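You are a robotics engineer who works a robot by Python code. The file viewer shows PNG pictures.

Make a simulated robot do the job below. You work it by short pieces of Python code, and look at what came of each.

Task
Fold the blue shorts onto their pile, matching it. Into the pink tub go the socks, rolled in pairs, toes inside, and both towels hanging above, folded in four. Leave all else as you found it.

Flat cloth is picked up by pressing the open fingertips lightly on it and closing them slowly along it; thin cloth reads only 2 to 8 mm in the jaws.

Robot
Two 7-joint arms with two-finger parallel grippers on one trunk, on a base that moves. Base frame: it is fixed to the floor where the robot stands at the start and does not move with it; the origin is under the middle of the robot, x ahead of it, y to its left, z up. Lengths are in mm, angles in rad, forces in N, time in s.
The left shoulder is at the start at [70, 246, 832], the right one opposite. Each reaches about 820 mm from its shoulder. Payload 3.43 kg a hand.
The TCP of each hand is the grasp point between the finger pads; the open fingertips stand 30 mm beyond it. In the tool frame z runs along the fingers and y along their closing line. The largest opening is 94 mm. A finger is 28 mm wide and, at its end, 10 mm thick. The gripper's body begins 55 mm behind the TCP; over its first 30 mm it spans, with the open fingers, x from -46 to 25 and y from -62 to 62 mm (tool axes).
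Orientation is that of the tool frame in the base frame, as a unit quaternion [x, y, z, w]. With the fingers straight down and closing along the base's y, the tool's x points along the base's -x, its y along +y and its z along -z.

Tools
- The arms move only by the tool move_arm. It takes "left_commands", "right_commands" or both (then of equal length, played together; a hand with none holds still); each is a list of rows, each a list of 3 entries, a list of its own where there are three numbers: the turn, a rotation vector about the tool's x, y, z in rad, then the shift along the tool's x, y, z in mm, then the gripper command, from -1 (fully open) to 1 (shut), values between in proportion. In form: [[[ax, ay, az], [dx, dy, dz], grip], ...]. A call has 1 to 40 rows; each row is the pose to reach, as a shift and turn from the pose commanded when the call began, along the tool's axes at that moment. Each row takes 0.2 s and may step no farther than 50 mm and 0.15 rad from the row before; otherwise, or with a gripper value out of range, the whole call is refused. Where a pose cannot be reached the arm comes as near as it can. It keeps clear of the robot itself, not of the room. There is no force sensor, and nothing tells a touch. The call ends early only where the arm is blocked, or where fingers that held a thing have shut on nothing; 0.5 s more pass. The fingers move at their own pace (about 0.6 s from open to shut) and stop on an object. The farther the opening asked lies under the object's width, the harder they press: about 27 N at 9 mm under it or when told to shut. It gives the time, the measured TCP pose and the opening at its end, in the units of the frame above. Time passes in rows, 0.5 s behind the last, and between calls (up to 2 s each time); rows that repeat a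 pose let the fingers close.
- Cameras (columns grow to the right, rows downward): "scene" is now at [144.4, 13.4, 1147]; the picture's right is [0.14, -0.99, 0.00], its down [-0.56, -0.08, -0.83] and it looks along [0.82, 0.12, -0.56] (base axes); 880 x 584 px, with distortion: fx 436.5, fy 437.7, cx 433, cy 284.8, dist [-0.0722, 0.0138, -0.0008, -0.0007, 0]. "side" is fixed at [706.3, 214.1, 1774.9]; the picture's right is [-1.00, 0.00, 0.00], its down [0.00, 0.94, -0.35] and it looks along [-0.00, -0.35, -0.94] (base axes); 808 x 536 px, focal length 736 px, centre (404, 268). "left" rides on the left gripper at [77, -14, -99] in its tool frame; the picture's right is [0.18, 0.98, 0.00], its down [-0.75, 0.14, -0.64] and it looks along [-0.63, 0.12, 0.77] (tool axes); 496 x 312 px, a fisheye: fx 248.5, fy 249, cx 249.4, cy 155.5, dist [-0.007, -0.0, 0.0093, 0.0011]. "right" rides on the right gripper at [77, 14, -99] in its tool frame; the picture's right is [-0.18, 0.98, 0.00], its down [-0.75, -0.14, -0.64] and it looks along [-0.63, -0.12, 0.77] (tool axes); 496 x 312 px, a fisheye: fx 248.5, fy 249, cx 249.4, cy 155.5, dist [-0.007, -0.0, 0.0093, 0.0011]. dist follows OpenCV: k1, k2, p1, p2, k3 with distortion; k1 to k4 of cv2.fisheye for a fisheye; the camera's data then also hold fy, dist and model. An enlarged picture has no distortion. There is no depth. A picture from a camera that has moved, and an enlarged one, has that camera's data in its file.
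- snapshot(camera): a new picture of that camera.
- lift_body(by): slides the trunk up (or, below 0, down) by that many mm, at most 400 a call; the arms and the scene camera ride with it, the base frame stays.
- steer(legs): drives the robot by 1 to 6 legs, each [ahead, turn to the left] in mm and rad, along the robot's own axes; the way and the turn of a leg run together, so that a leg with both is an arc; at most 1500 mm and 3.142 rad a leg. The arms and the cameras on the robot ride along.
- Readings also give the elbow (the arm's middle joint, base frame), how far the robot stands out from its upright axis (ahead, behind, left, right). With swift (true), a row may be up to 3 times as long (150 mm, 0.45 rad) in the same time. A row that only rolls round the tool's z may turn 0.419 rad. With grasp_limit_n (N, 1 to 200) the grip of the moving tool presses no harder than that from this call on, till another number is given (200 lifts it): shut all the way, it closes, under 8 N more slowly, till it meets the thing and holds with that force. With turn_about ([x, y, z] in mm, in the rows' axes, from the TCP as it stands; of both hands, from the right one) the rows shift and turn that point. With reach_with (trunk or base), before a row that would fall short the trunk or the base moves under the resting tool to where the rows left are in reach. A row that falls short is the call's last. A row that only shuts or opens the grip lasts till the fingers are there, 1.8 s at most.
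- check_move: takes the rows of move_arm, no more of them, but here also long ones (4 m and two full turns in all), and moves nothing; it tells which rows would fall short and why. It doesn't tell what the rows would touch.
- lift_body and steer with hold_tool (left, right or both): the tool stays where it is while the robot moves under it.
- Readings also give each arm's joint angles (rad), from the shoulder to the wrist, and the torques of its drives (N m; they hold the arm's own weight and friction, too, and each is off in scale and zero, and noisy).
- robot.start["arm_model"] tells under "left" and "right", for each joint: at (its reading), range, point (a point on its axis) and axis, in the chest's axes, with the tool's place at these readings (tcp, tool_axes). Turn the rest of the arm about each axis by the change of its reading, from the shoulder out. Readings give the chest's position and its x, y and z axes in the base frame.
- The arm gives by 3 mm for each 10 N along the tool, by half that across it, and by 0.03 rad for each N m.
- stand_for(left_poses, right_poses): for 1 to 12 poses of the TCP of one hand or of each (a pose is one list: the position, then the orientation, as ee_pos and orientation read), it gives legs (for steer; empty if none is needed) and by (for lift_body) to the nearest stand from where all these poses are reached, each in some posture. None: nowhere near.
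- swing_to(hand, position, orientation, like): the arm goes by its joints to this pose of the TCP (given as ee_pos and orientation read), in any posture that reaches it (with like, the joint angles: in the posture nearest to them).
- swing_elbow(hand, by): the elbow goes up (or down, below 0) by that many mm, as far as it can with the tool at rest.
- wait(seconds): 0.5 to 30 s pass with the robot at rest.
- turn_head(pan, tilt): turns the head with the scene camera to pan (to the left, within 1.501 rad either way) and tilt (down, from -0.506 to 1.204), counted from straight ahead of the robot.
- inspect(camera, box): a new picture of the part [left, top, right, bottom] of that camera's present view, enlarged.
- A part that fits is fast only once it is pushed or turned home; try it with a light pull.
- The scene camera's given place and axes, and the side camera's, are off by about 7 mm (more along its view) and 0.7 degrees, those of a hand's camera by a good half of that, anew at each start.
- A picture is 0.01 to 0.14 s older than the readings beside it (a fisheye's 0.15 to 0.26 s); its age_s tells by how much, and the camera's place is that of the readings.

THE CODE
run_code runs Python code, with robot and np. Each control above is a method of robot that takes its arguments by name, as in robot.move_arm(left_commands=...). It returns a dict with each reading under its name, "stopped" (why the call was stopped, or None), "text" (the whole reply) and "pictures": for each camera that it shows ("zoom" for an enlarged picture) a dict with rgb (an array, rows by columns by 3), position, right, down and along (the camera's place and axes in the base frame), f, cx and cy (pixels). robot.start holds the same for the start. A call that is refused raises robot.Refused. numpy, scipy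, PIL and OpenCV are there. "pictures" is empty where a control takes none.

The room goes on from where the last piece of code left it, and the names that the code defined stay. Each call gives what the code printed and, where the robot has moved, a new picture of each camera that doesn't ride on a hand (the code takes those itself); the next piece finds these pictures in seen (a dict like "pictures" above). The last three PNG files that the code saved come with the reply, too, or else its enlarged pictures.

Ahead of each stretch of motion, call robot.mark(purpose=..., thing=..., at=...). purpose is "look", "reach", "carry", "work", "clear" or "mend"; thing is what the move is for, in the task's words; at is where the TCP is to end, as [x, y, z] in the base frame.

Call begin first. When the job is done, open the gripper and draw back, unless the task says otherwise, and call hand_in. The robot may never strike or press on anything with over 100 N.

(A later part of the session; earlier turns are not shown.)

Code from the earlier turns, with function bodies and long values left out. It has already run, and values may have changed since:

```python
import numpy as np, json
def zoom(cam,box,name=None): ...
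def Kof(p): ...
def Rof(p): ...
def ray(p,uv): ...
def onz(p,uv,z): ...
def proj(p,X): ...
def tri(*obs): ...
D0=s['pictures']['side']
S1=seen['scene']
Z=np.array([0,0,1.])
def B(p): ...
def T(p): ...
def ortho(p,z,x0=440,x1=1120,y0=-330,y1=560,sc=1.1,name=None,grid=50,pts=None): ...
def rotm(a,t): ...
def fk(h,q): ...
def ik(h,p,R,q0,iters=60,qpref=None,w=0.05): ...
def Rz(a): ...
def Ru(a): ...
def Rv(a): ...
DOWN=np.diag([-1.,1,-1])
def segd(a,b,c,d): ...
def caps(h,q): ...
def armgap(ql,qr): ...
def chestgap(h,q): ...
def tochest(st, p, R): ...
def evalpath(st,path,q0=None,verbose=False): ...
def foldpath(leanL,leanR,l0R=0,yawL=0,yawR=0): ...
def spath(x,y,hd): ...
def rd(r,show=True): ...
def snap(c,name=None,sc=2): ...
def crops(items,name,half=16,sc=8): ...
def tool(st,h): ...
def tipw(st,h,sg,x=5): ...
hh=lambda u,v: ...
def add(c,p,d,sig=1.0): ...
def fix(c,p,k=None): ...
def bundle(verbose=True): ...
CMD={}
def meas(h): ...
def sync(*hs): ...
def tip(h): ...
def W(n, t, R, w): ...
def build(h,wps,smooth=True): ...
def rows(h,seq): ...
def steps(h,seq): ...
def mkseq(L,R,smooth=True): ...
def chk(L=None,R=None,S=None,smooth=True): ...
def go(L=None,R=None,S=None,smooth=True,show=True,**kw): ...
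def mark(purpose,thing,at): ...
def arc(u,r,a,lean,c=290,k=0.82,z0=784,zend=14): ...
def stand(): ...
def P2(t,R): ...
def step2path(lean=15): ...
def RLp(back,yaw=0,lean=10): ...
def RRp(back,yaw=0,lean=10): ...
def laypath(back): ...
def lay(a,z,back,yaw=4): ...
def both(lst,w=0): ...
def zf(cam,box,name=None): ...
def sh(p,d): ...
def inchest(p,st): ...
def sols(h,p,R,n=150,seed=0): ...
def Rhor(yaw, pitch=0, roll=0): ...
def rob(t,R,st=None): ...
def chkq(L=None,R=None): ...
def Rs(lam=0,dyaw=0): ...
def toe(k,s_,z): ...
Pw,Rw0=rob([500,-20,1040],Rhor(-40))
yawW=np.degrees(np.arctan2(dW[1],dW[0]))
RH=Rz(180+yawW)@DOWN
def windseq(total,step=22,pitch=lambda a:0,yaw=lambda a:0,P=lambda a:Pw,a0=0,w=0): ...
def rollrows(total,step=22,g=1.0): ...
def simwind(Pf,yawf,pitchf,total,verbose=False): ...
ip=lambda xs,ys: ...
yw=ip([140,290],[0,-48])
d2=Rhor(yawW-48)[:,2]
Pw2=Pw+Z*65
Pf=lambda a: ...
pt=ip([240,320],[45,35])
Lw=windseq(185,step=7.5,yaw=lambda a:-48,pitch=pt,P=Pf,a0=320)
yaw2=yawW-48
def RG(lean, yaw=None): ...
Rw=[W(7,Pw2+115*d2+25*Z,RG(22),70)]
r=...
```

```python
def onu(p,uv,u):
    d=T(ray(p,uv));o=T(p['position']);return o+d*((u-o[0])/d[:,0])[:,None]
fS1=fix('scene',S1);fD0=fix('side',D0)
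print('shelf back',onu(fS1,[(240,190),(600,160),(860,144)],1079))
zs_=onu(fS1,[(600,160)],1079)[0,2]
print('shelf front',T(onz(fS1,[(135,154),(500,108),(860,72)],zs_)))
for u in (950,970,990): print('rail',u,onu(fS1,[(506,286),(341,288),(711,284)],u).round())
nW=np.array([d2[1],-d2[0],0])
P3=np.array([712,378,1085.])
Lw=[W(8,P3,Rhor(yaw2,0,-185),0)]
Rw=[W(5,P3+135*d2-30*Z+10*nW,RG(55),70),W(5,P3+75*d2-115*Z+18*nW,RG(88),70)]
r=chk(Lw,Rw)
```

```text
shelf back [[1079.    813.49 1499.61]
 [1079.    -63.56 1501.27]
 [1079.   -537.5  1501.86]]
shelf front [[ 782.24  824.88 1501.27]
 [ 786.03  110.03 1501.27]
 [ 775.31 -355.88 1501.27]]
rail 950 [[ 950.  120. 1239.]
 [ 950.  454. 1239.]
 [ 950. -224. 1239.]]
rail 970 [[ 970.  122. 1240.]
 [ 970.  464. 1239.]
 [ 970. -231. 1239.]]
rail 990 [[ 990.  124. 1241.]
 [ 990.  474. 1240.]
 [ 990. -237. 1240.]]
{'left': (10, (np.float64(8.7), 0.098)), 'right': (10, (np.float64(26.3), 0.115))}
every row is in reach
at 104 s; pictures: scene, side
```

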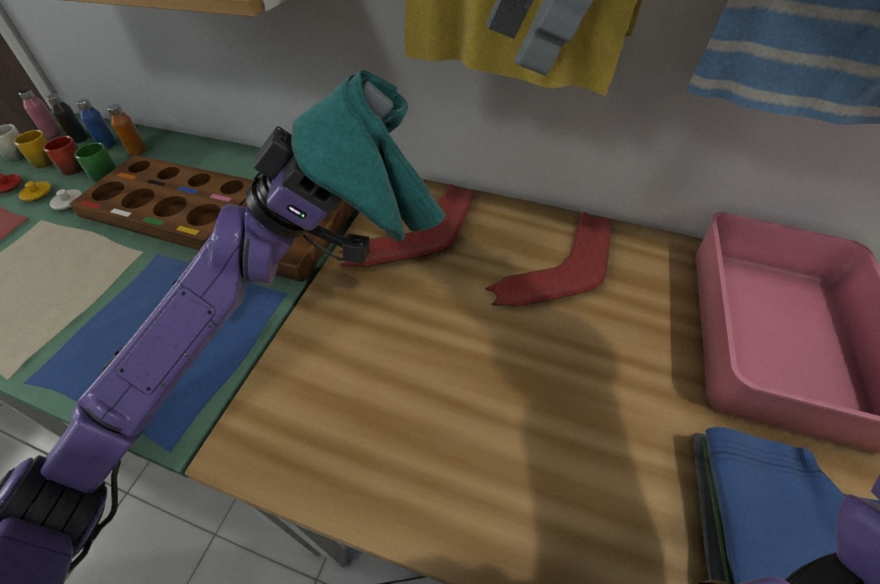

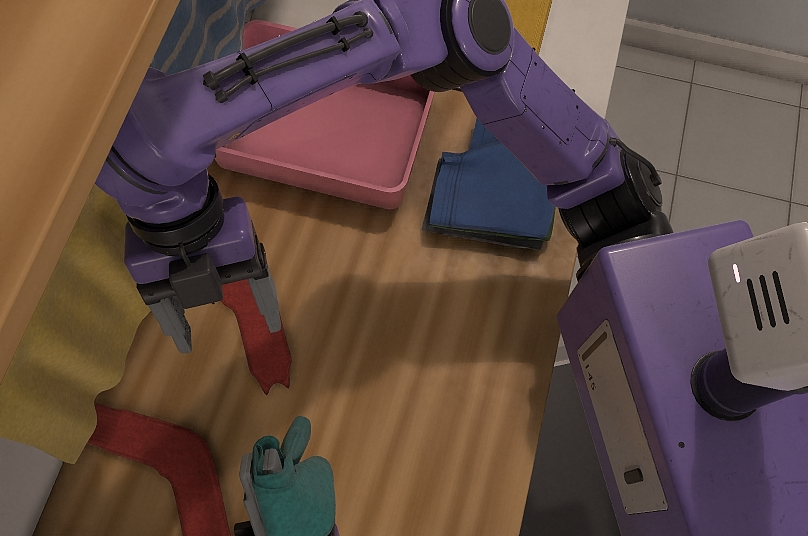

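```python
P3=np.array([712,378,1115.])
Lw=[W(8,P3,Rhor(yaw2,0,-185),0)]
Rw=[W(5,P3+135*d2-35*Z+10*nW,RG(52),70),W(5,P3+80*d2-115*Z+18*nW,RG(85),70)]
mark('reach','teal socks',P3+110*d2-112*Z)
r=go(Lw,Rw)
snap('left','l');zoom('scene',[220,60,520,330],'z1');snap('right','r')
```

```text
t 106.9 stopped None base [338.8, 68.5, 0.212] chest [340.2, 67.3, 982.6]
left tcp [ 697.5  404.9 1115. ] tip [ 711.9  378.6 1115.1] open 9.8 q [1.67, 1.03, 1.84, 1.94, -0.04, -0.77, -0.77] elb [ 311.  690. 1008.]
right tcp [ 749.3  272.9 1002.8] tip [ 735.   299.2 1000.1] open 69.5 q [1.92, 1.18, 1.3, 2.02, 0.26, -0.92, -1.26] elb [ 718. -206. 1021.]
 err left [-0.1  0.6  0. ] tq [10.74, -1.53, 9.47, -1.42, 0.48, 0.81, -0.06]
 err right [ 0.  -0.1  0.2] tq [11.66, -1.82, 8.85, -3.2, 0.69, 0.17, 0.01]
at 108 s; pictures: scene, side, l.png, z1.png, r.png
```

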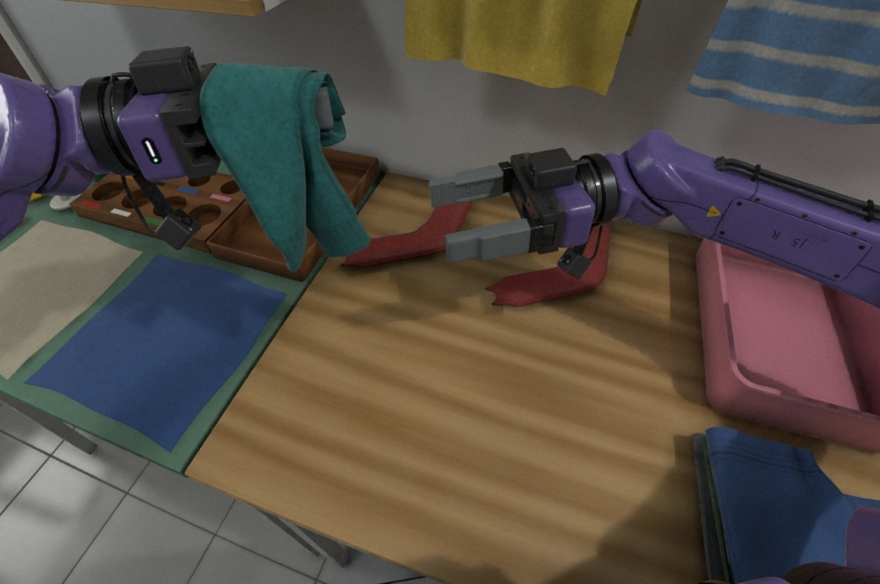

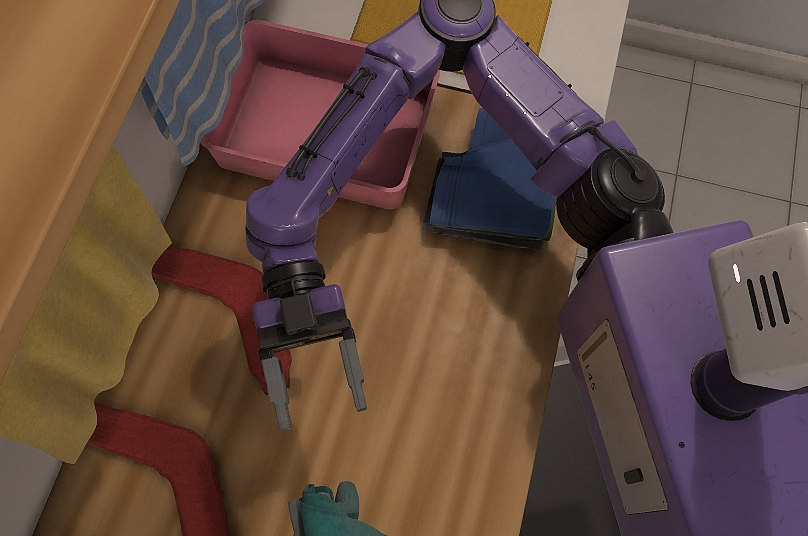

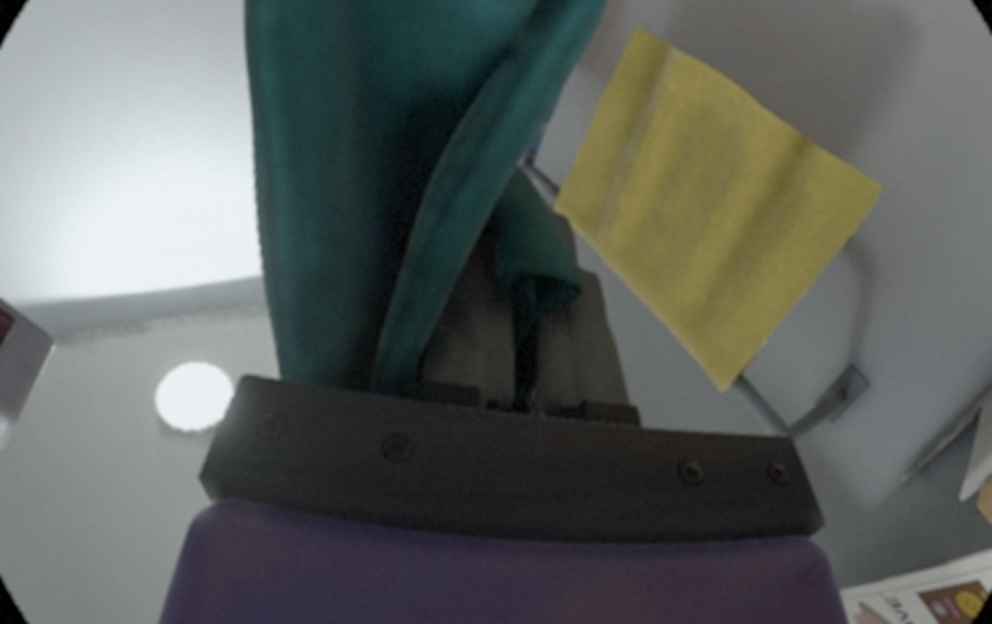

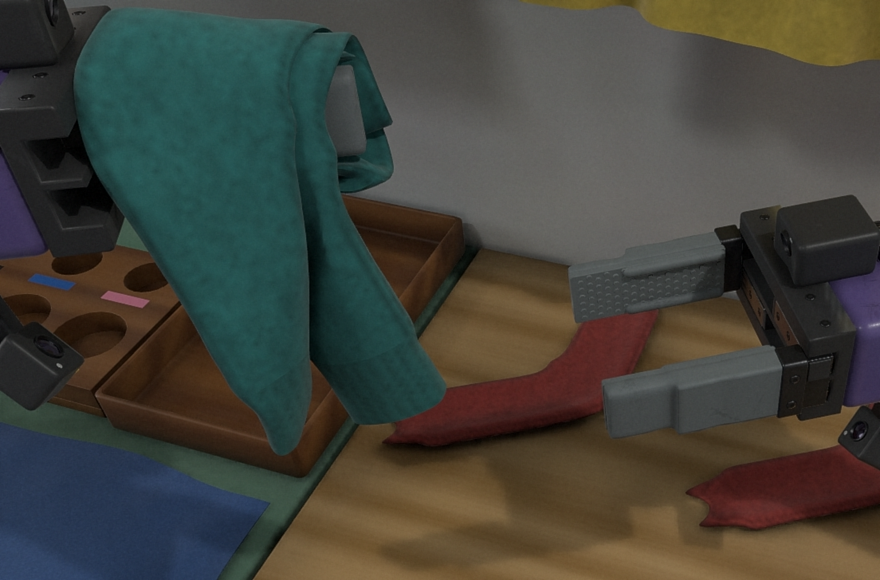

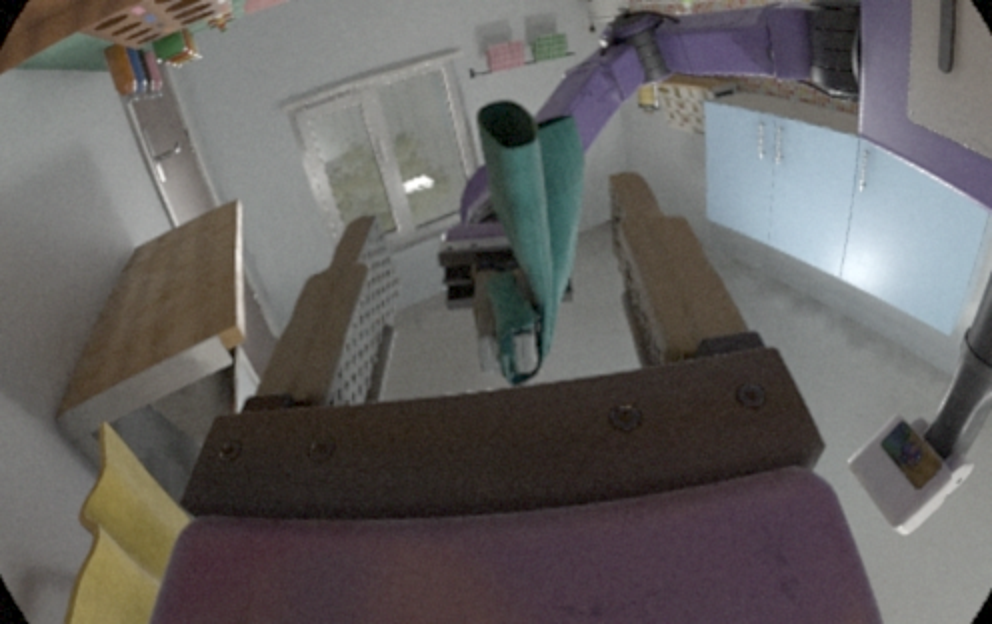

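```python
a=zf('scene',[250,170,400,290],'z1');b=zf('right',[215,35,315,135],'z2');c=zf('side',[270,460,400,536],'z3')
```

```text
at 109 s; pictures: z1.png, z2.png, z3.png
```

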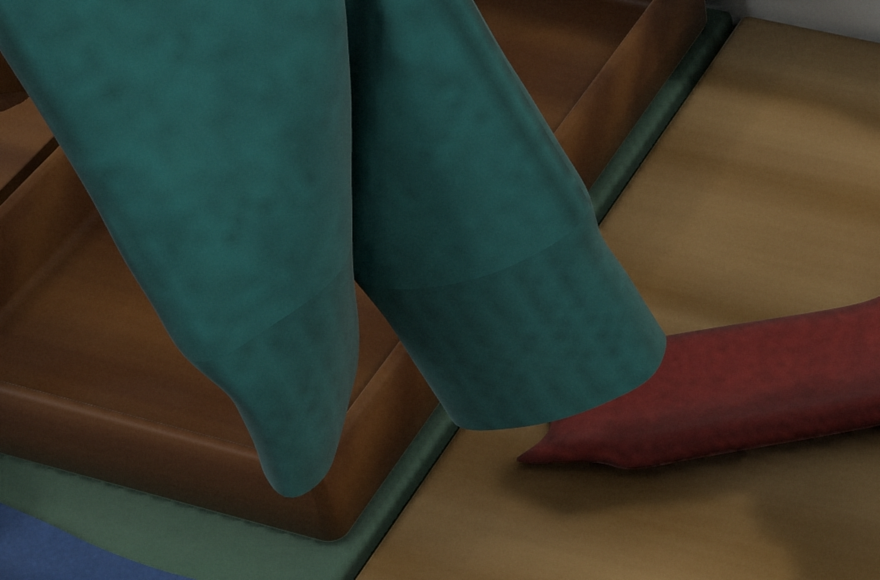

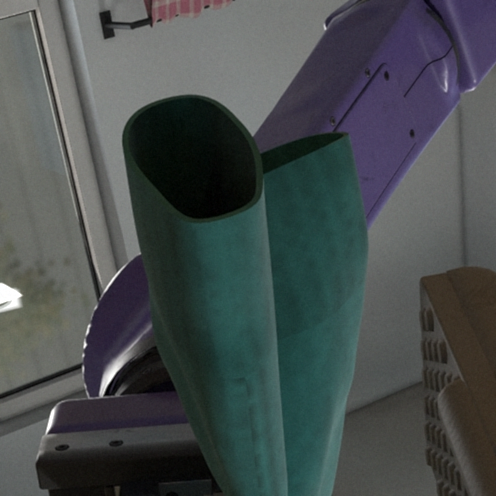

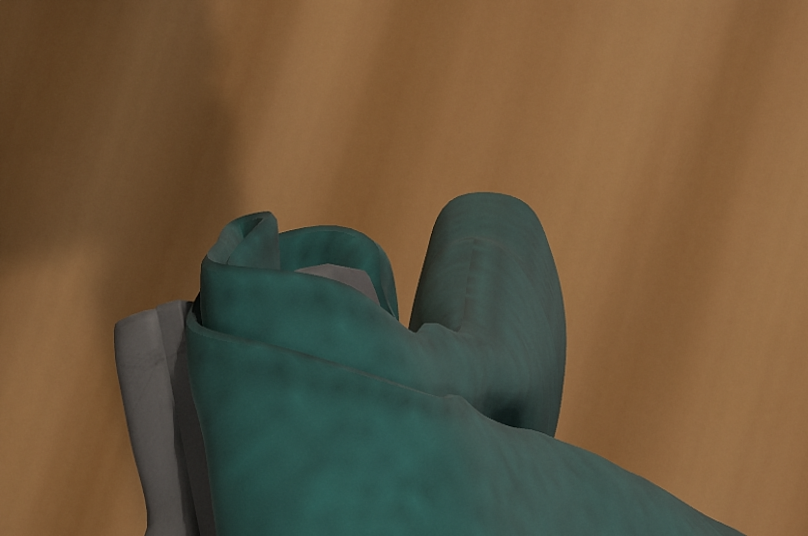

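```python
def loc(X,P=None):
    e=X-(tip('left') if P is None else P);return np.array([e@d2,e@nW,e[2]]).round(1)
for n,o in [('inner distal',[(a,(664,345)),(b,(200,219)),(c,(485,193))]),('inner prox',[(a,(465,427)),(b,(180,96))]),('outer near',[(a,(293,496)),(b,(347,133))]),('outer rib',[(a,(195,360)),(b,(368,240))])]:
    X,e=tri(*o);print(n,loc(T(X)),e)
```

```text
inner distal [  16.2   24.2 -123.1] [0.7, 1.5, 1.0]
inner prox [ -25.    22.6 -138. ] [2.0, 2.0]
outer near [ -52.8   57.7 -117. ] [0.5, 0.5]
outer rib [-61.   58.9 -85.5] [3.1, 3.1]
at 109 s; pictures: none, as the robot has not moved
```

```python
P3=CMD['left'][0]+30*CMD['left'][1][:,2]
def rel(d_,n_,z_,P=None): return (P3 if P is None else P)+d_*d2+n_*nW+z_*Z
for tot in (260,300,340):
    print(tot,robot.check_move(left_commands=rollrows(tot,step=10))['text'][:200])
Rw=[W(3,rel(15,38,-104),RG(90),82),W(3,rel(-52,38,-102),RG(90),82)]
r=chk(None,Rw)
print(chkq(None,Rw+[W(2,rel(-52,30,-45),RG(90),0)]))
```

```text
260 every row is in reach
300 left hand would fall short: row 27, 28, 29, 30 (row 27: joint 7 at its end (1 is at the shoulder); short by 0.0 mm and 0.105 rad; another posture of the arm reaches the last pose; with reach_with the 
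340 left hand would fall short: row 27, 28, 29, 30, 31, 32, 33, 34 (row 27: joint 7 at its end (1 is at the shoulder); short by 0.0 mm and 0.105 rad; another posture of the arm reaches the last pose; with
{'right': (6, (np.float64(23.6), 0.029))}
every row is in reach
every row is in reach
at 109 s; pictures: scene, side
```

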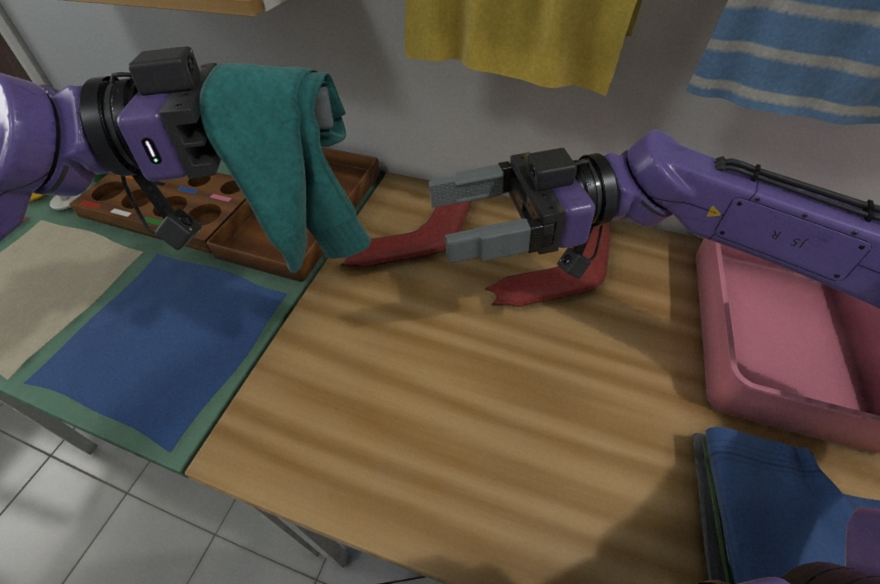

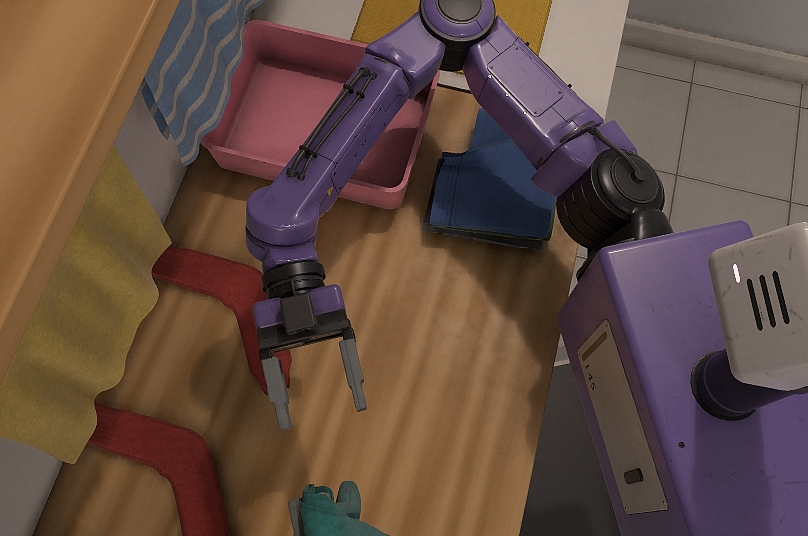

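```python
mark('reach','teal socks',rel(-22,38,-102))
r=go(None,Rw)
mark('work','teal socks',rel(-22,32,-102))
r=go(None,[W(4,rel(-52,33,-102),RG(90),16),W(1,rel(-52,32,-102),RG(90),0),W(3,rel(-52,32,-102),RG(90),0)],smooth=False,grasp_limit_n=2.5)
snap('left','l');zoom('scene',[180,40,440,310],'z1');snap('right','r')
```

```text
t 110.4 stopped None base [338.8, 68.5, 0.212] chest [340.3, 67.1, 981.5]
left tcp [ 697.6  404.6 1114.9] tip [ 712.1  378.3 1115. ] open 9.8 q [1.67, 1.03, 1.84, 1.94, -0.04, -0.77, -0.77] elb [ 311.  690. 1007.]
right tcp [ 667.7  378.7 1013.3] tip [ 653.2  405.  1013.1] open 81.6 q [1.78, 0.87, 1.45, 2.07, 0.32, -0.48, -1.52] elb [ 760. -123. 1021.]
 err right [-0.4 -0.2  0.3] tq [12.92, -0.05, 8.86, -2.77, 0.3, 0.14, 0.04]
t 112.7 stopped None base [338.8, 68.5, 0.212] chest [340.4, 67.4, 981.5]
left tcp [ 697.6  404.9 1114.8] tip [ 712.1  378.6 1114.9] open 9.8 q [1.67, 1.03, 1.84, 1.94, -0.04, -0.77, -0.77] elb [ 311.  690. 1007.]
right tcp [ 673.1  382.3 1013. ] tip [ 658.6  408.6 1012.8] open 50.6 q [1.78, 0.86, 1.45, 2.05, 0.32, -0.49, -1.52] elb [ 762. -120. 1021.]
 err right [-0.2  0.5  0. ] tq [13.35, 0.14, 9.06, -2.96, 0.36, 0.01, 0.07]
at 114 s; pictures: scene, side, l.png, z1.png, r.png
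```

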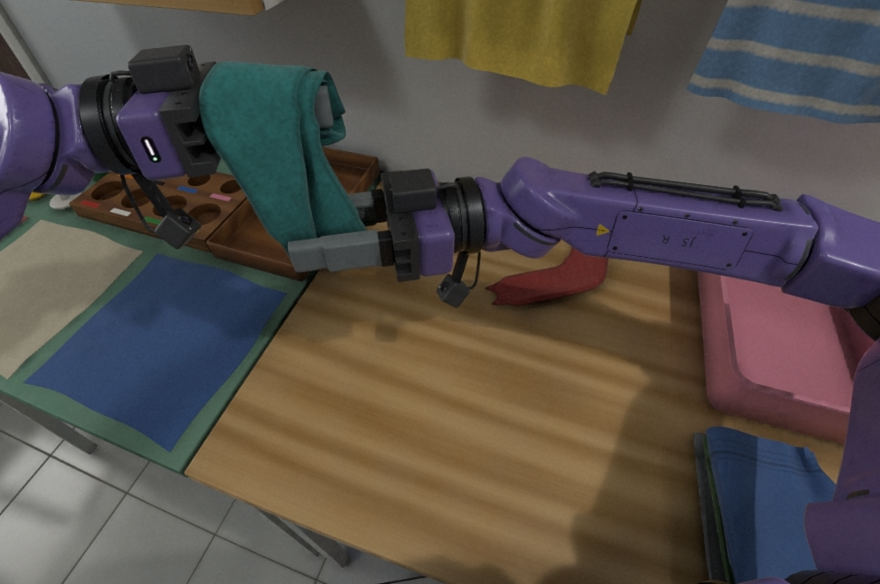

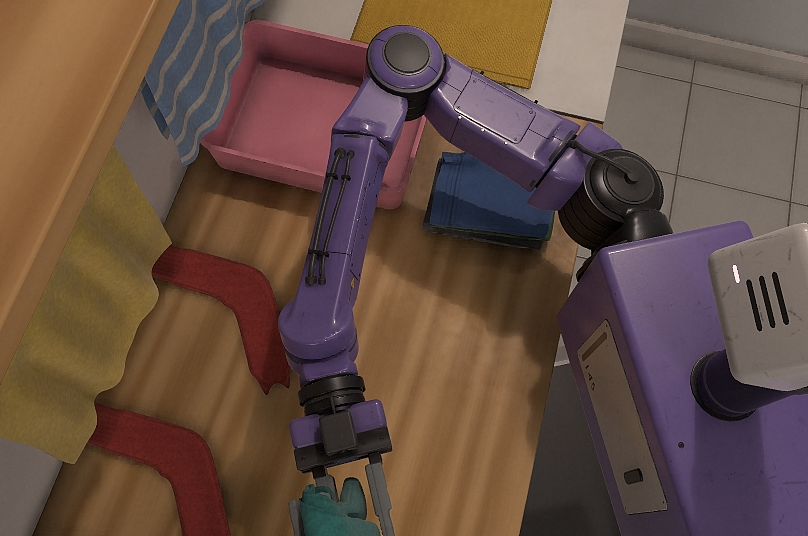

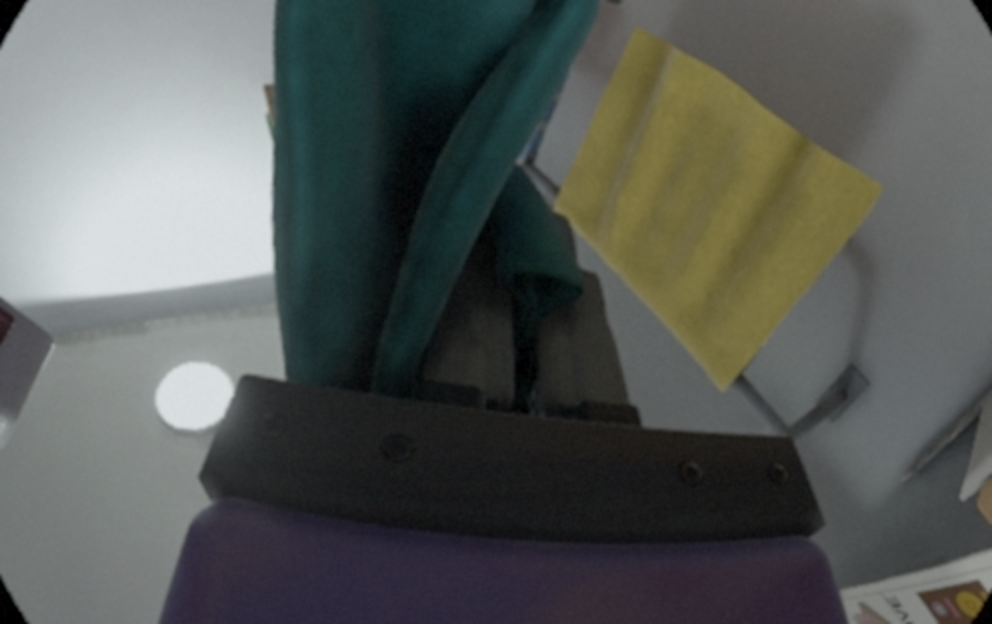

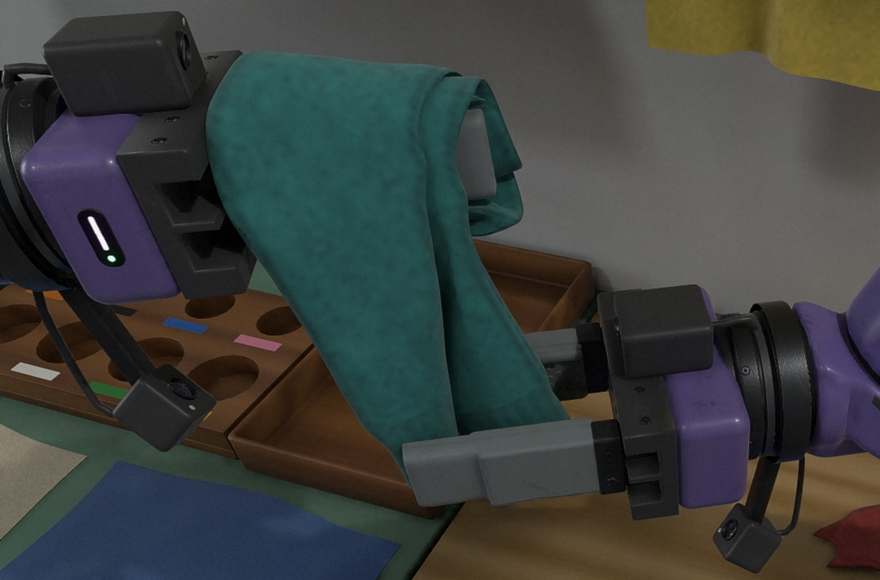

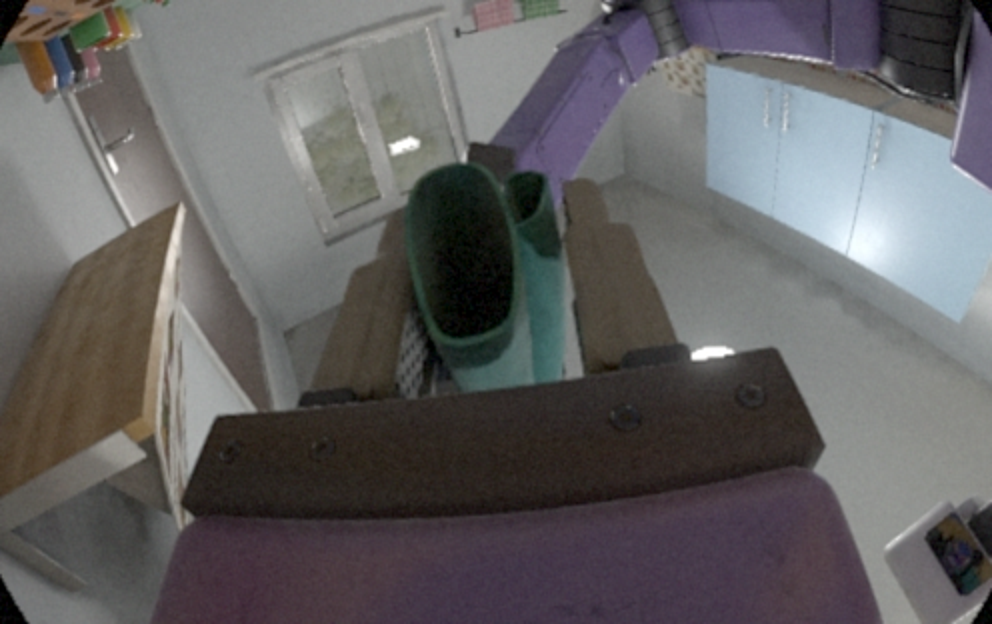

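```python
r=rd(robot.wait(seconds=2))
zoom('scene',[180,40,440,310],'z1');snap('right','r')
```

```text
t 117.5 stopped None base [338.8, 68.5, 0.212] chest [340.4, 67.4, 981.5]
left tcp [ 697.6  404.9 1114.8] tip [ 712.1  378.6 1114.9] open 9.8 q [1.67, 1.03, 1.84, 1.94, -0.04, -0.77, -0.77] elb [ 311.  690. 1007.]
right tcp [ 673.5  382.4 1012.8] tip [ 659.1  408.7 1012.8] open 8.1 q [1.77, 0.86, 1.45, 2.05, 0.32, -0.5, -1.52] elb [ 762. -120. 1020.]
at 118 s; pictures: scene, side, z1.png, r.png
```

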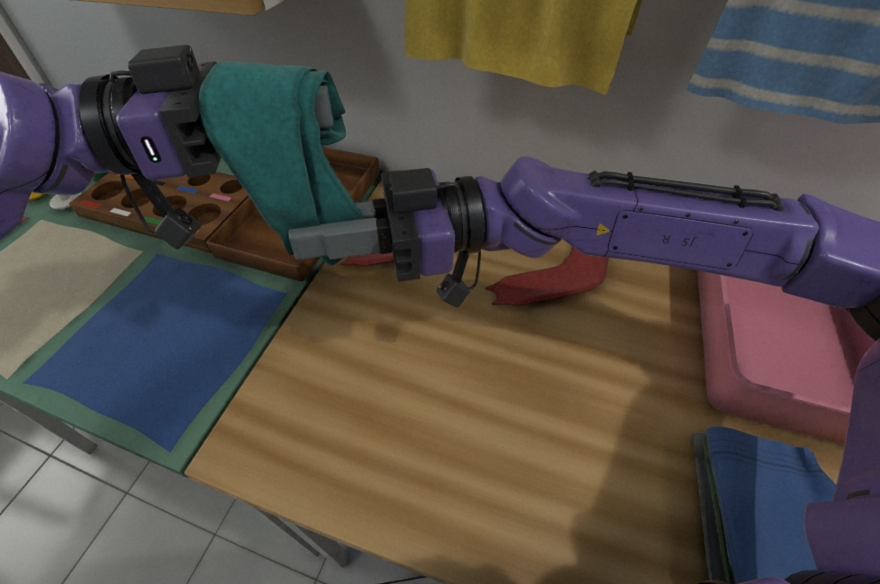

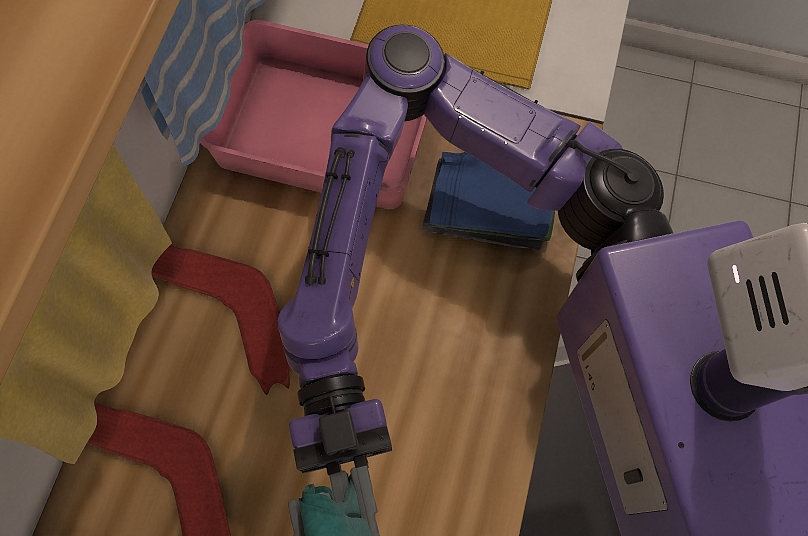

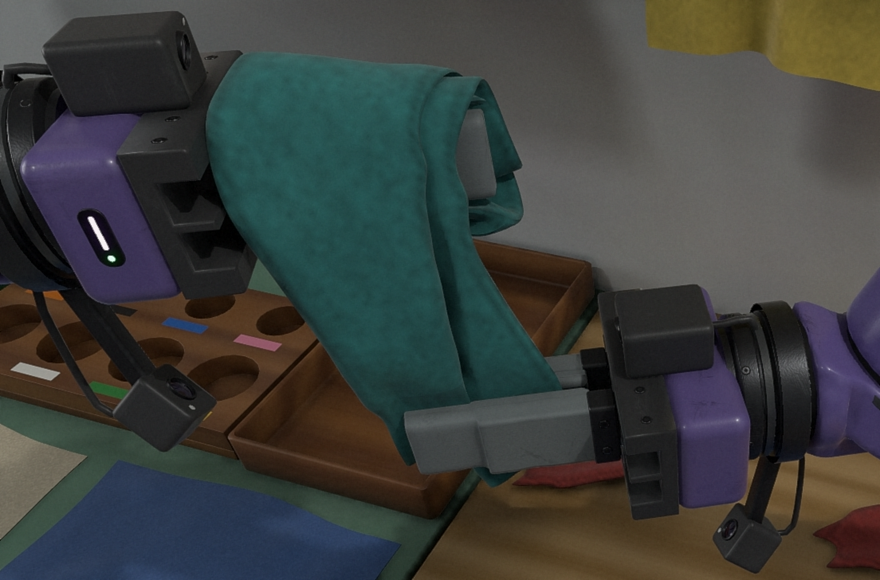

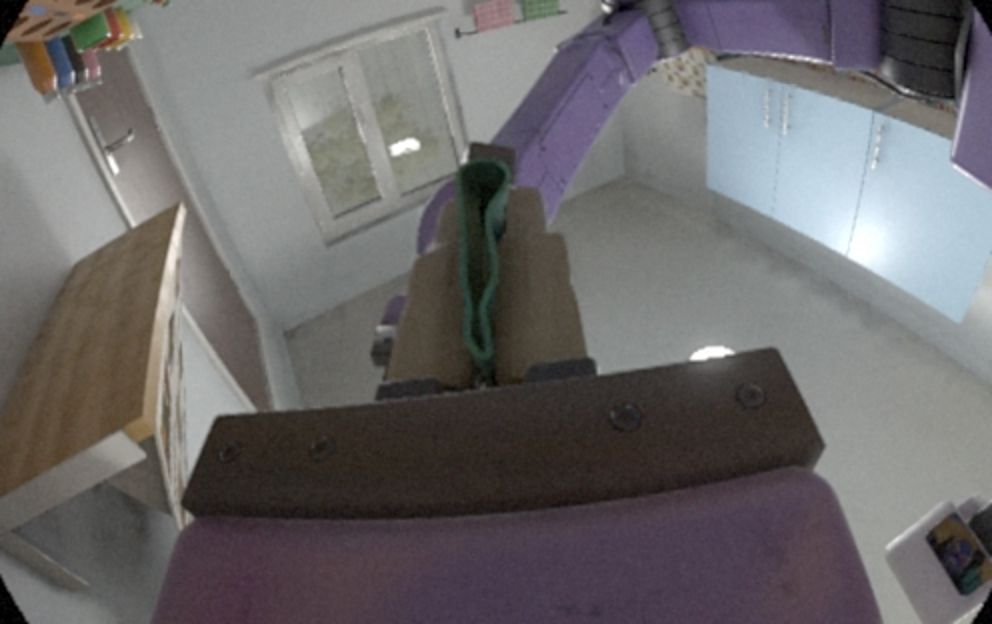

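```python
def feed(a0,a1,step,zf_,df_,nf_):
    n=int(np.ceil((a1-a0)/step));A=np.linspace(a0,a1,n+1)[1:]
    return [W(1,P3,Rhor(yaw2,0,-a),0) for a in A],[W(1,rel(df_(a),nf_(a),zf_(a)),RG(90),0) for a in A]
zf_=ip([185,225,270,310,335],[-102,-89,-71,-53,-45]);df_=ip([185,225],[-52,-63]);nf_=ip([185,270,340],[32,33,29])
Lw,Rw=feed(185,310,9,zf_,df_,nf_)
r=chk(Lw,Rw,smooth=False)
if 'every row' in r['text']:
    mark('work','teal socks',P3-30*d2)
    r=go(Lw,Rw,smooth=False)
    snap('left','l');zoom('scene',[180,40,440,260],'z1');snap('right','r')
```

```text
{'left': (14, (np.float64(0.0), 0.156)), 'right': (14, (np.float64(4.1), 0.0))}
every row is in reach
t 121.0 stopped None base [338.8, 68.5, 0.212] chest [340.5, 67.5, 982.0]
left tcp [ 697.2  405.2 1114.5] tip [ 711.6  378.9 1114.6] open 9.8 q [2.11, 1.03, 1.34, 1.94, 0.38, -0.76, 1.09] elb [ 293.  681. 1065.]
right tcp [ 668.9  392.2 1061.9] tip [ 654.5  418.5 1061.9] open 8.1 q [1.89, 0.81, 1.46, 2.0, 0.34, -0.49, -1.4] elb [ 759. -110. 1049.]
 err left [-0.4  0.9 -0.5] tq [10.33, -2.85, 9.3, -2.66, 0.81, 0.62, 0.06]
 err right [-0.2  0.1 -0.1] tq [13.84, -0.16, 8.78, -4.26, 0.32, 0.12, 0.09]
at 122 s; pictures: scene, side, l.png, z1.png, r.png
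```

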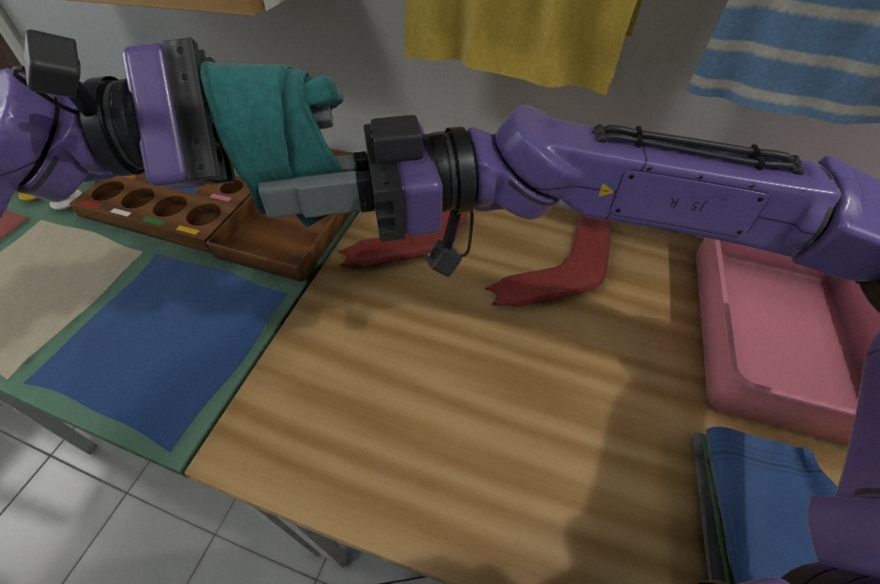

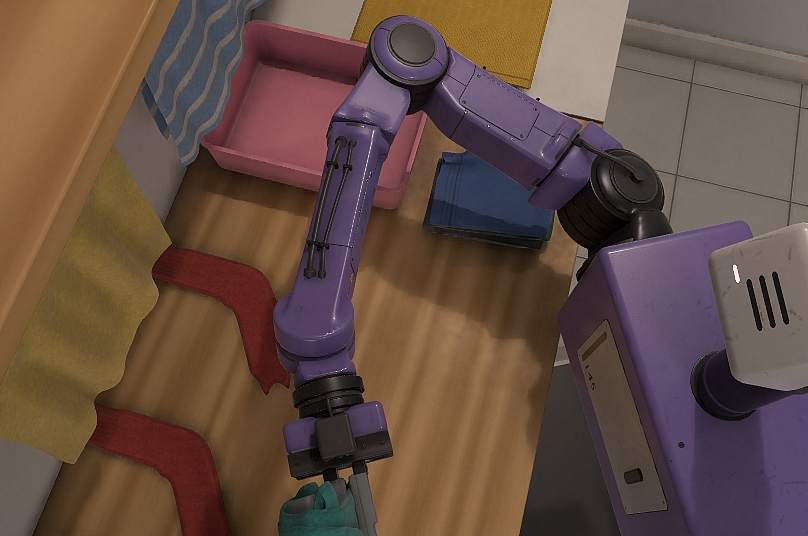

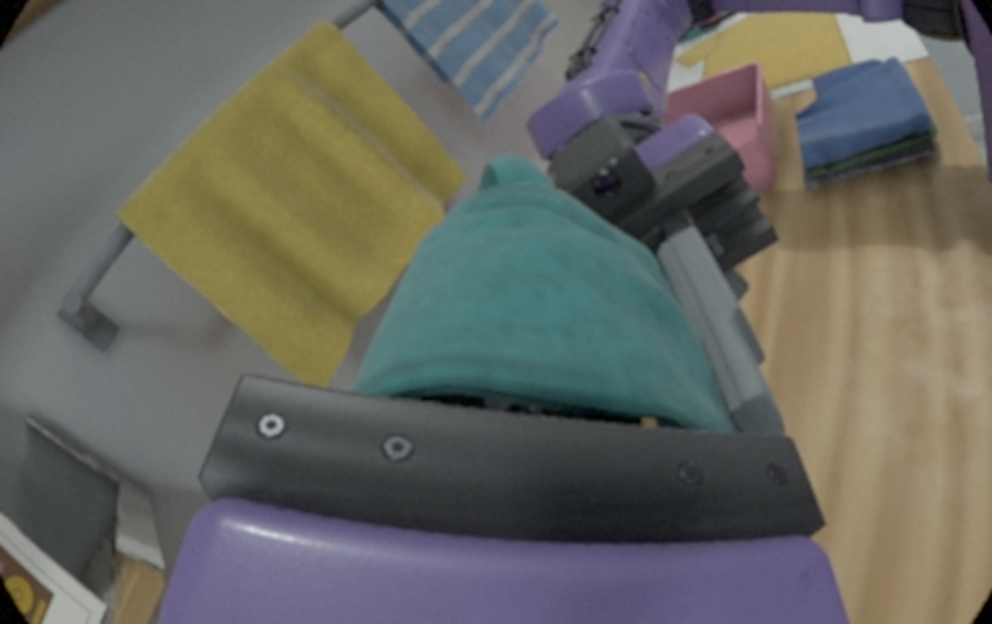

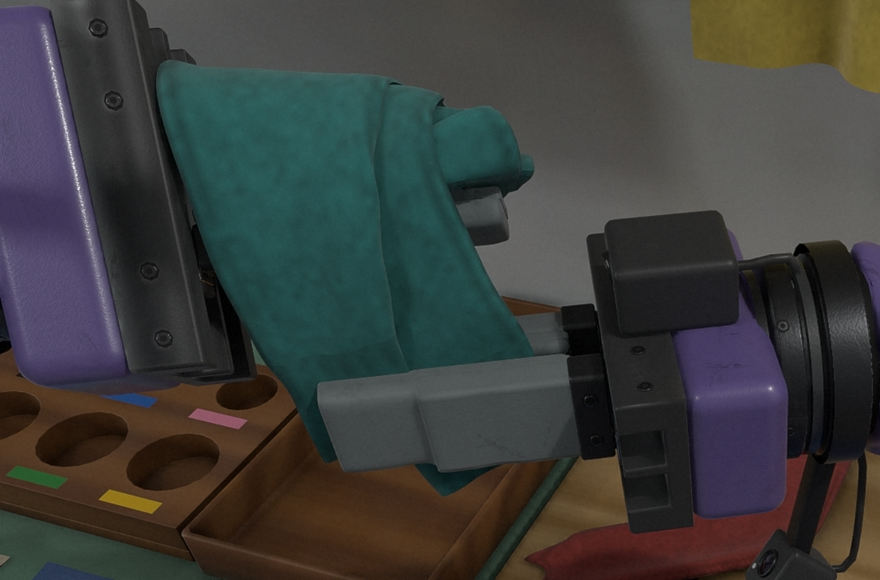

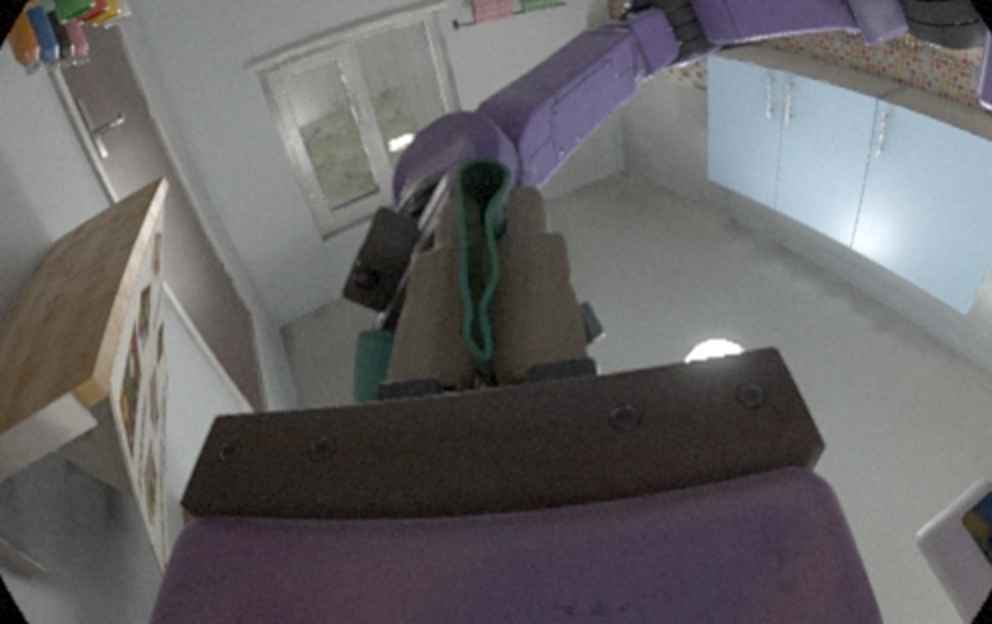

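```python
zf_=ip([310,345],[-53,-45]);df_=ip([310,350],[-63,-52]);nf_=ip([310,350],[31,28])
Lw,Rw=feed(310,385,8,zf_,df_,nf_)
r=chk(Lw,Rw,smooth=False)
if 'every row' in r['text']:
    r=go(Lw,Rw,smooth=False)
    snap('left','l');zoom('scene',[180,40,440,260],'z1');snap('right','r')
```

```text
{'left': (10, (np.float64(0.0), 0.131)), 'right': (10, (np.float64(2.7), 0.0))}
every row is in reach
t 126.6 stopped None base [338.8, 68.5, 0.212] chest [340.3, 67.5, 982.6]
left tcp [ 696.8  404.9 1114.4] tip [ 711.3  378.6 1114.3] open 9.9 q [2.34, 0.99, 1.06, 1.94, 0.62, -0.8, 2.24] elb [ 284.  670. 1099.]
right tcp [ 676.2  384.5 1070.4] tip [ 661.7  410.8 1070.4] open 8.1 q [1.92, 0.84, 1.45, 2.0, 0.34, -0.53, -1.37] elb [ 756. -118. 1053.]
 err left [-0.7  0.6 -0.6] tq [11.69, -3.82, 9.49, -4.72, 0.99, 0.47, 0.14]
 err right [-0.7  0.7  0.4] tq [12.81, 0.23, 7.67, -3.99, 0.15, 0.04, 0.08]
at 127 s; pictures: scene, side, l.png, z1.png, r.png
```

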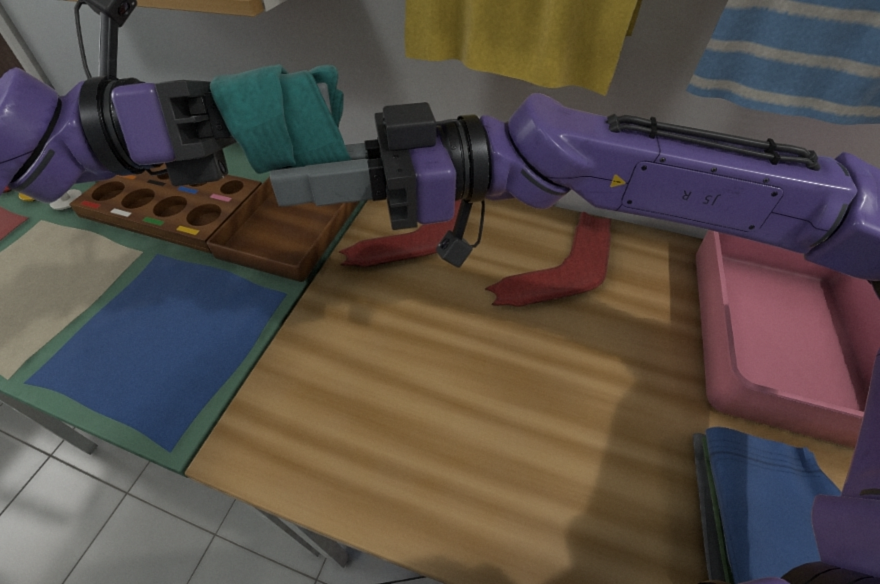

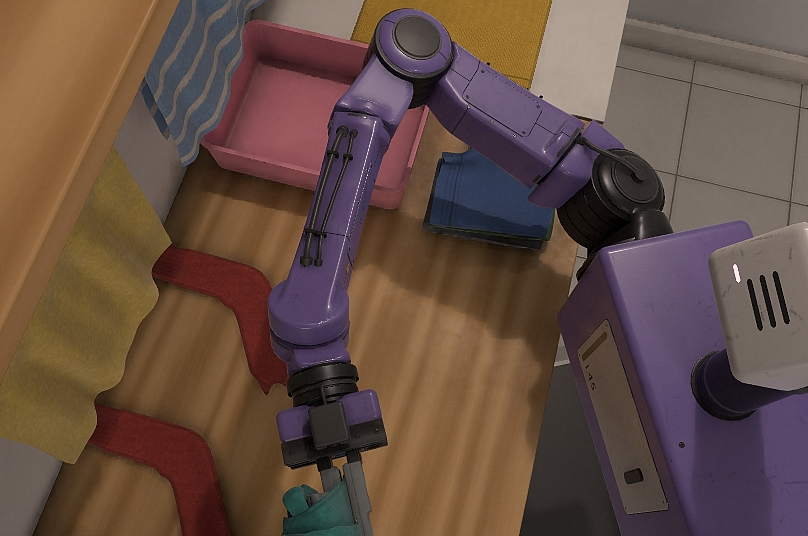

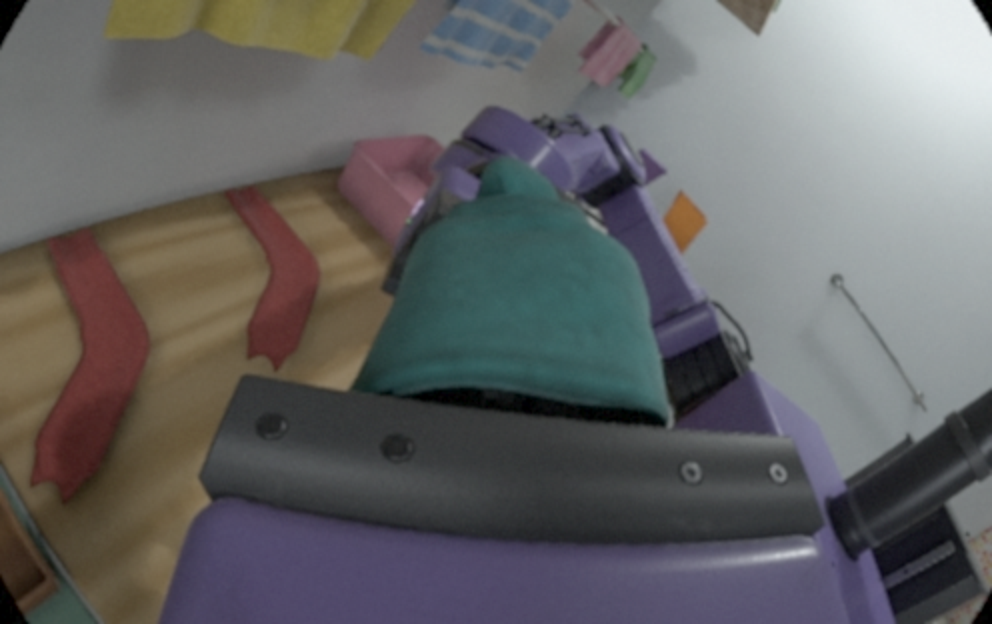

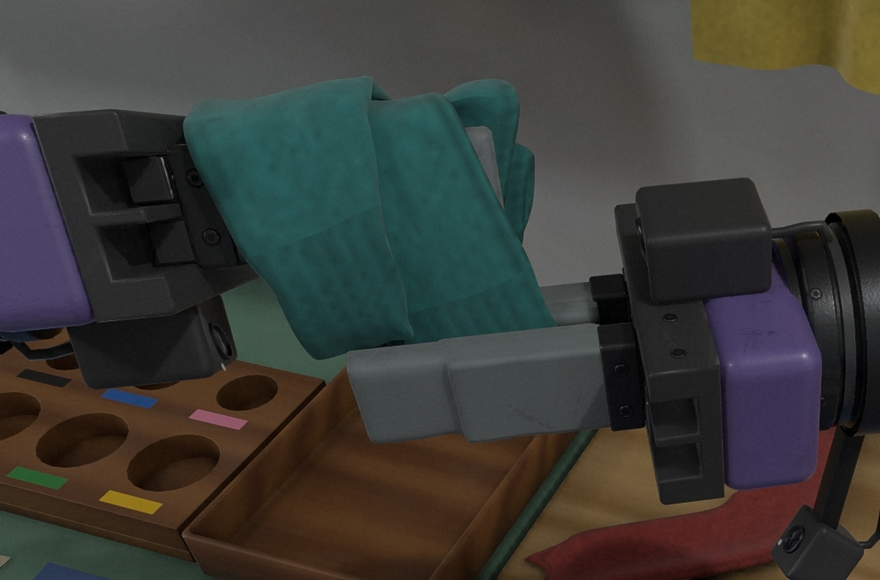

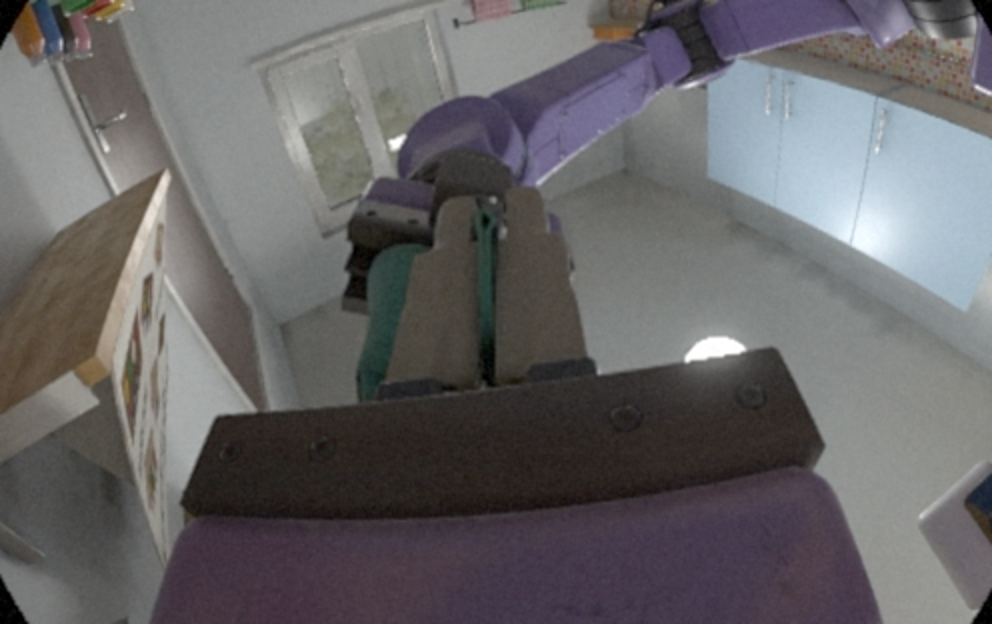

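```python
Lw=[W(2,P3,Rhor(yaw2,0,-400),0)]
Rw=[W(2,rel(-52,28,-45),RG(90),0),W(3,rel(-45,10,-47),RG(88),84),W(5,rel(-32,3,-28),RG(50),88),W(5,rel(-27,2,-14),RG(10),84)]
r=chk(Lw,Rw)
if 'every row' in r['text']:
    mark('reach','teal socks',rel(-22,2,16))
    r=go(Lw,Rw)
    snap('left','l');zoom('scene',[180,10,440,230],'z1');snap('right','r')
```

```text
{'left': (15, (0, 0.131)), 'right': (15, (np.float64(8.8), 0.14))}
every row is in reach
t 130.8 stopped None base [338.8, 68.5, 0.212] chest [340.4, 67.3, 982.6]
left tcp [ 697.   404.7 1114.7] tip [ 711.5  378.5 1114.6] open 9.9 q [2.39, 0.97, 1.01, 1.94, 0.68, -0.81, 2.46] elb [ 283.  667. 1106.]
right tcp [ 699.5  396.5 1130.3] tip [ 697.   401.  1100.7] open 83.2 q [2.62, -0.01, 0.98, 1.03, 0.36, -2.02, -0.09] elb [ 614.   61. 1225.]
 err left [-0.6  0.4 -0.3] tq [10.27, -3.93, 8.86, -3.82, 0.7, 0.35, 0.04]
 err right [-0.3  0.4 -0.2] tq [13.5, 5.65, 2.88, -8.42, -0.03, 0.14, 0.07]
at 131 s; pictures: scene, side, l.png, z1.png, r.png
```

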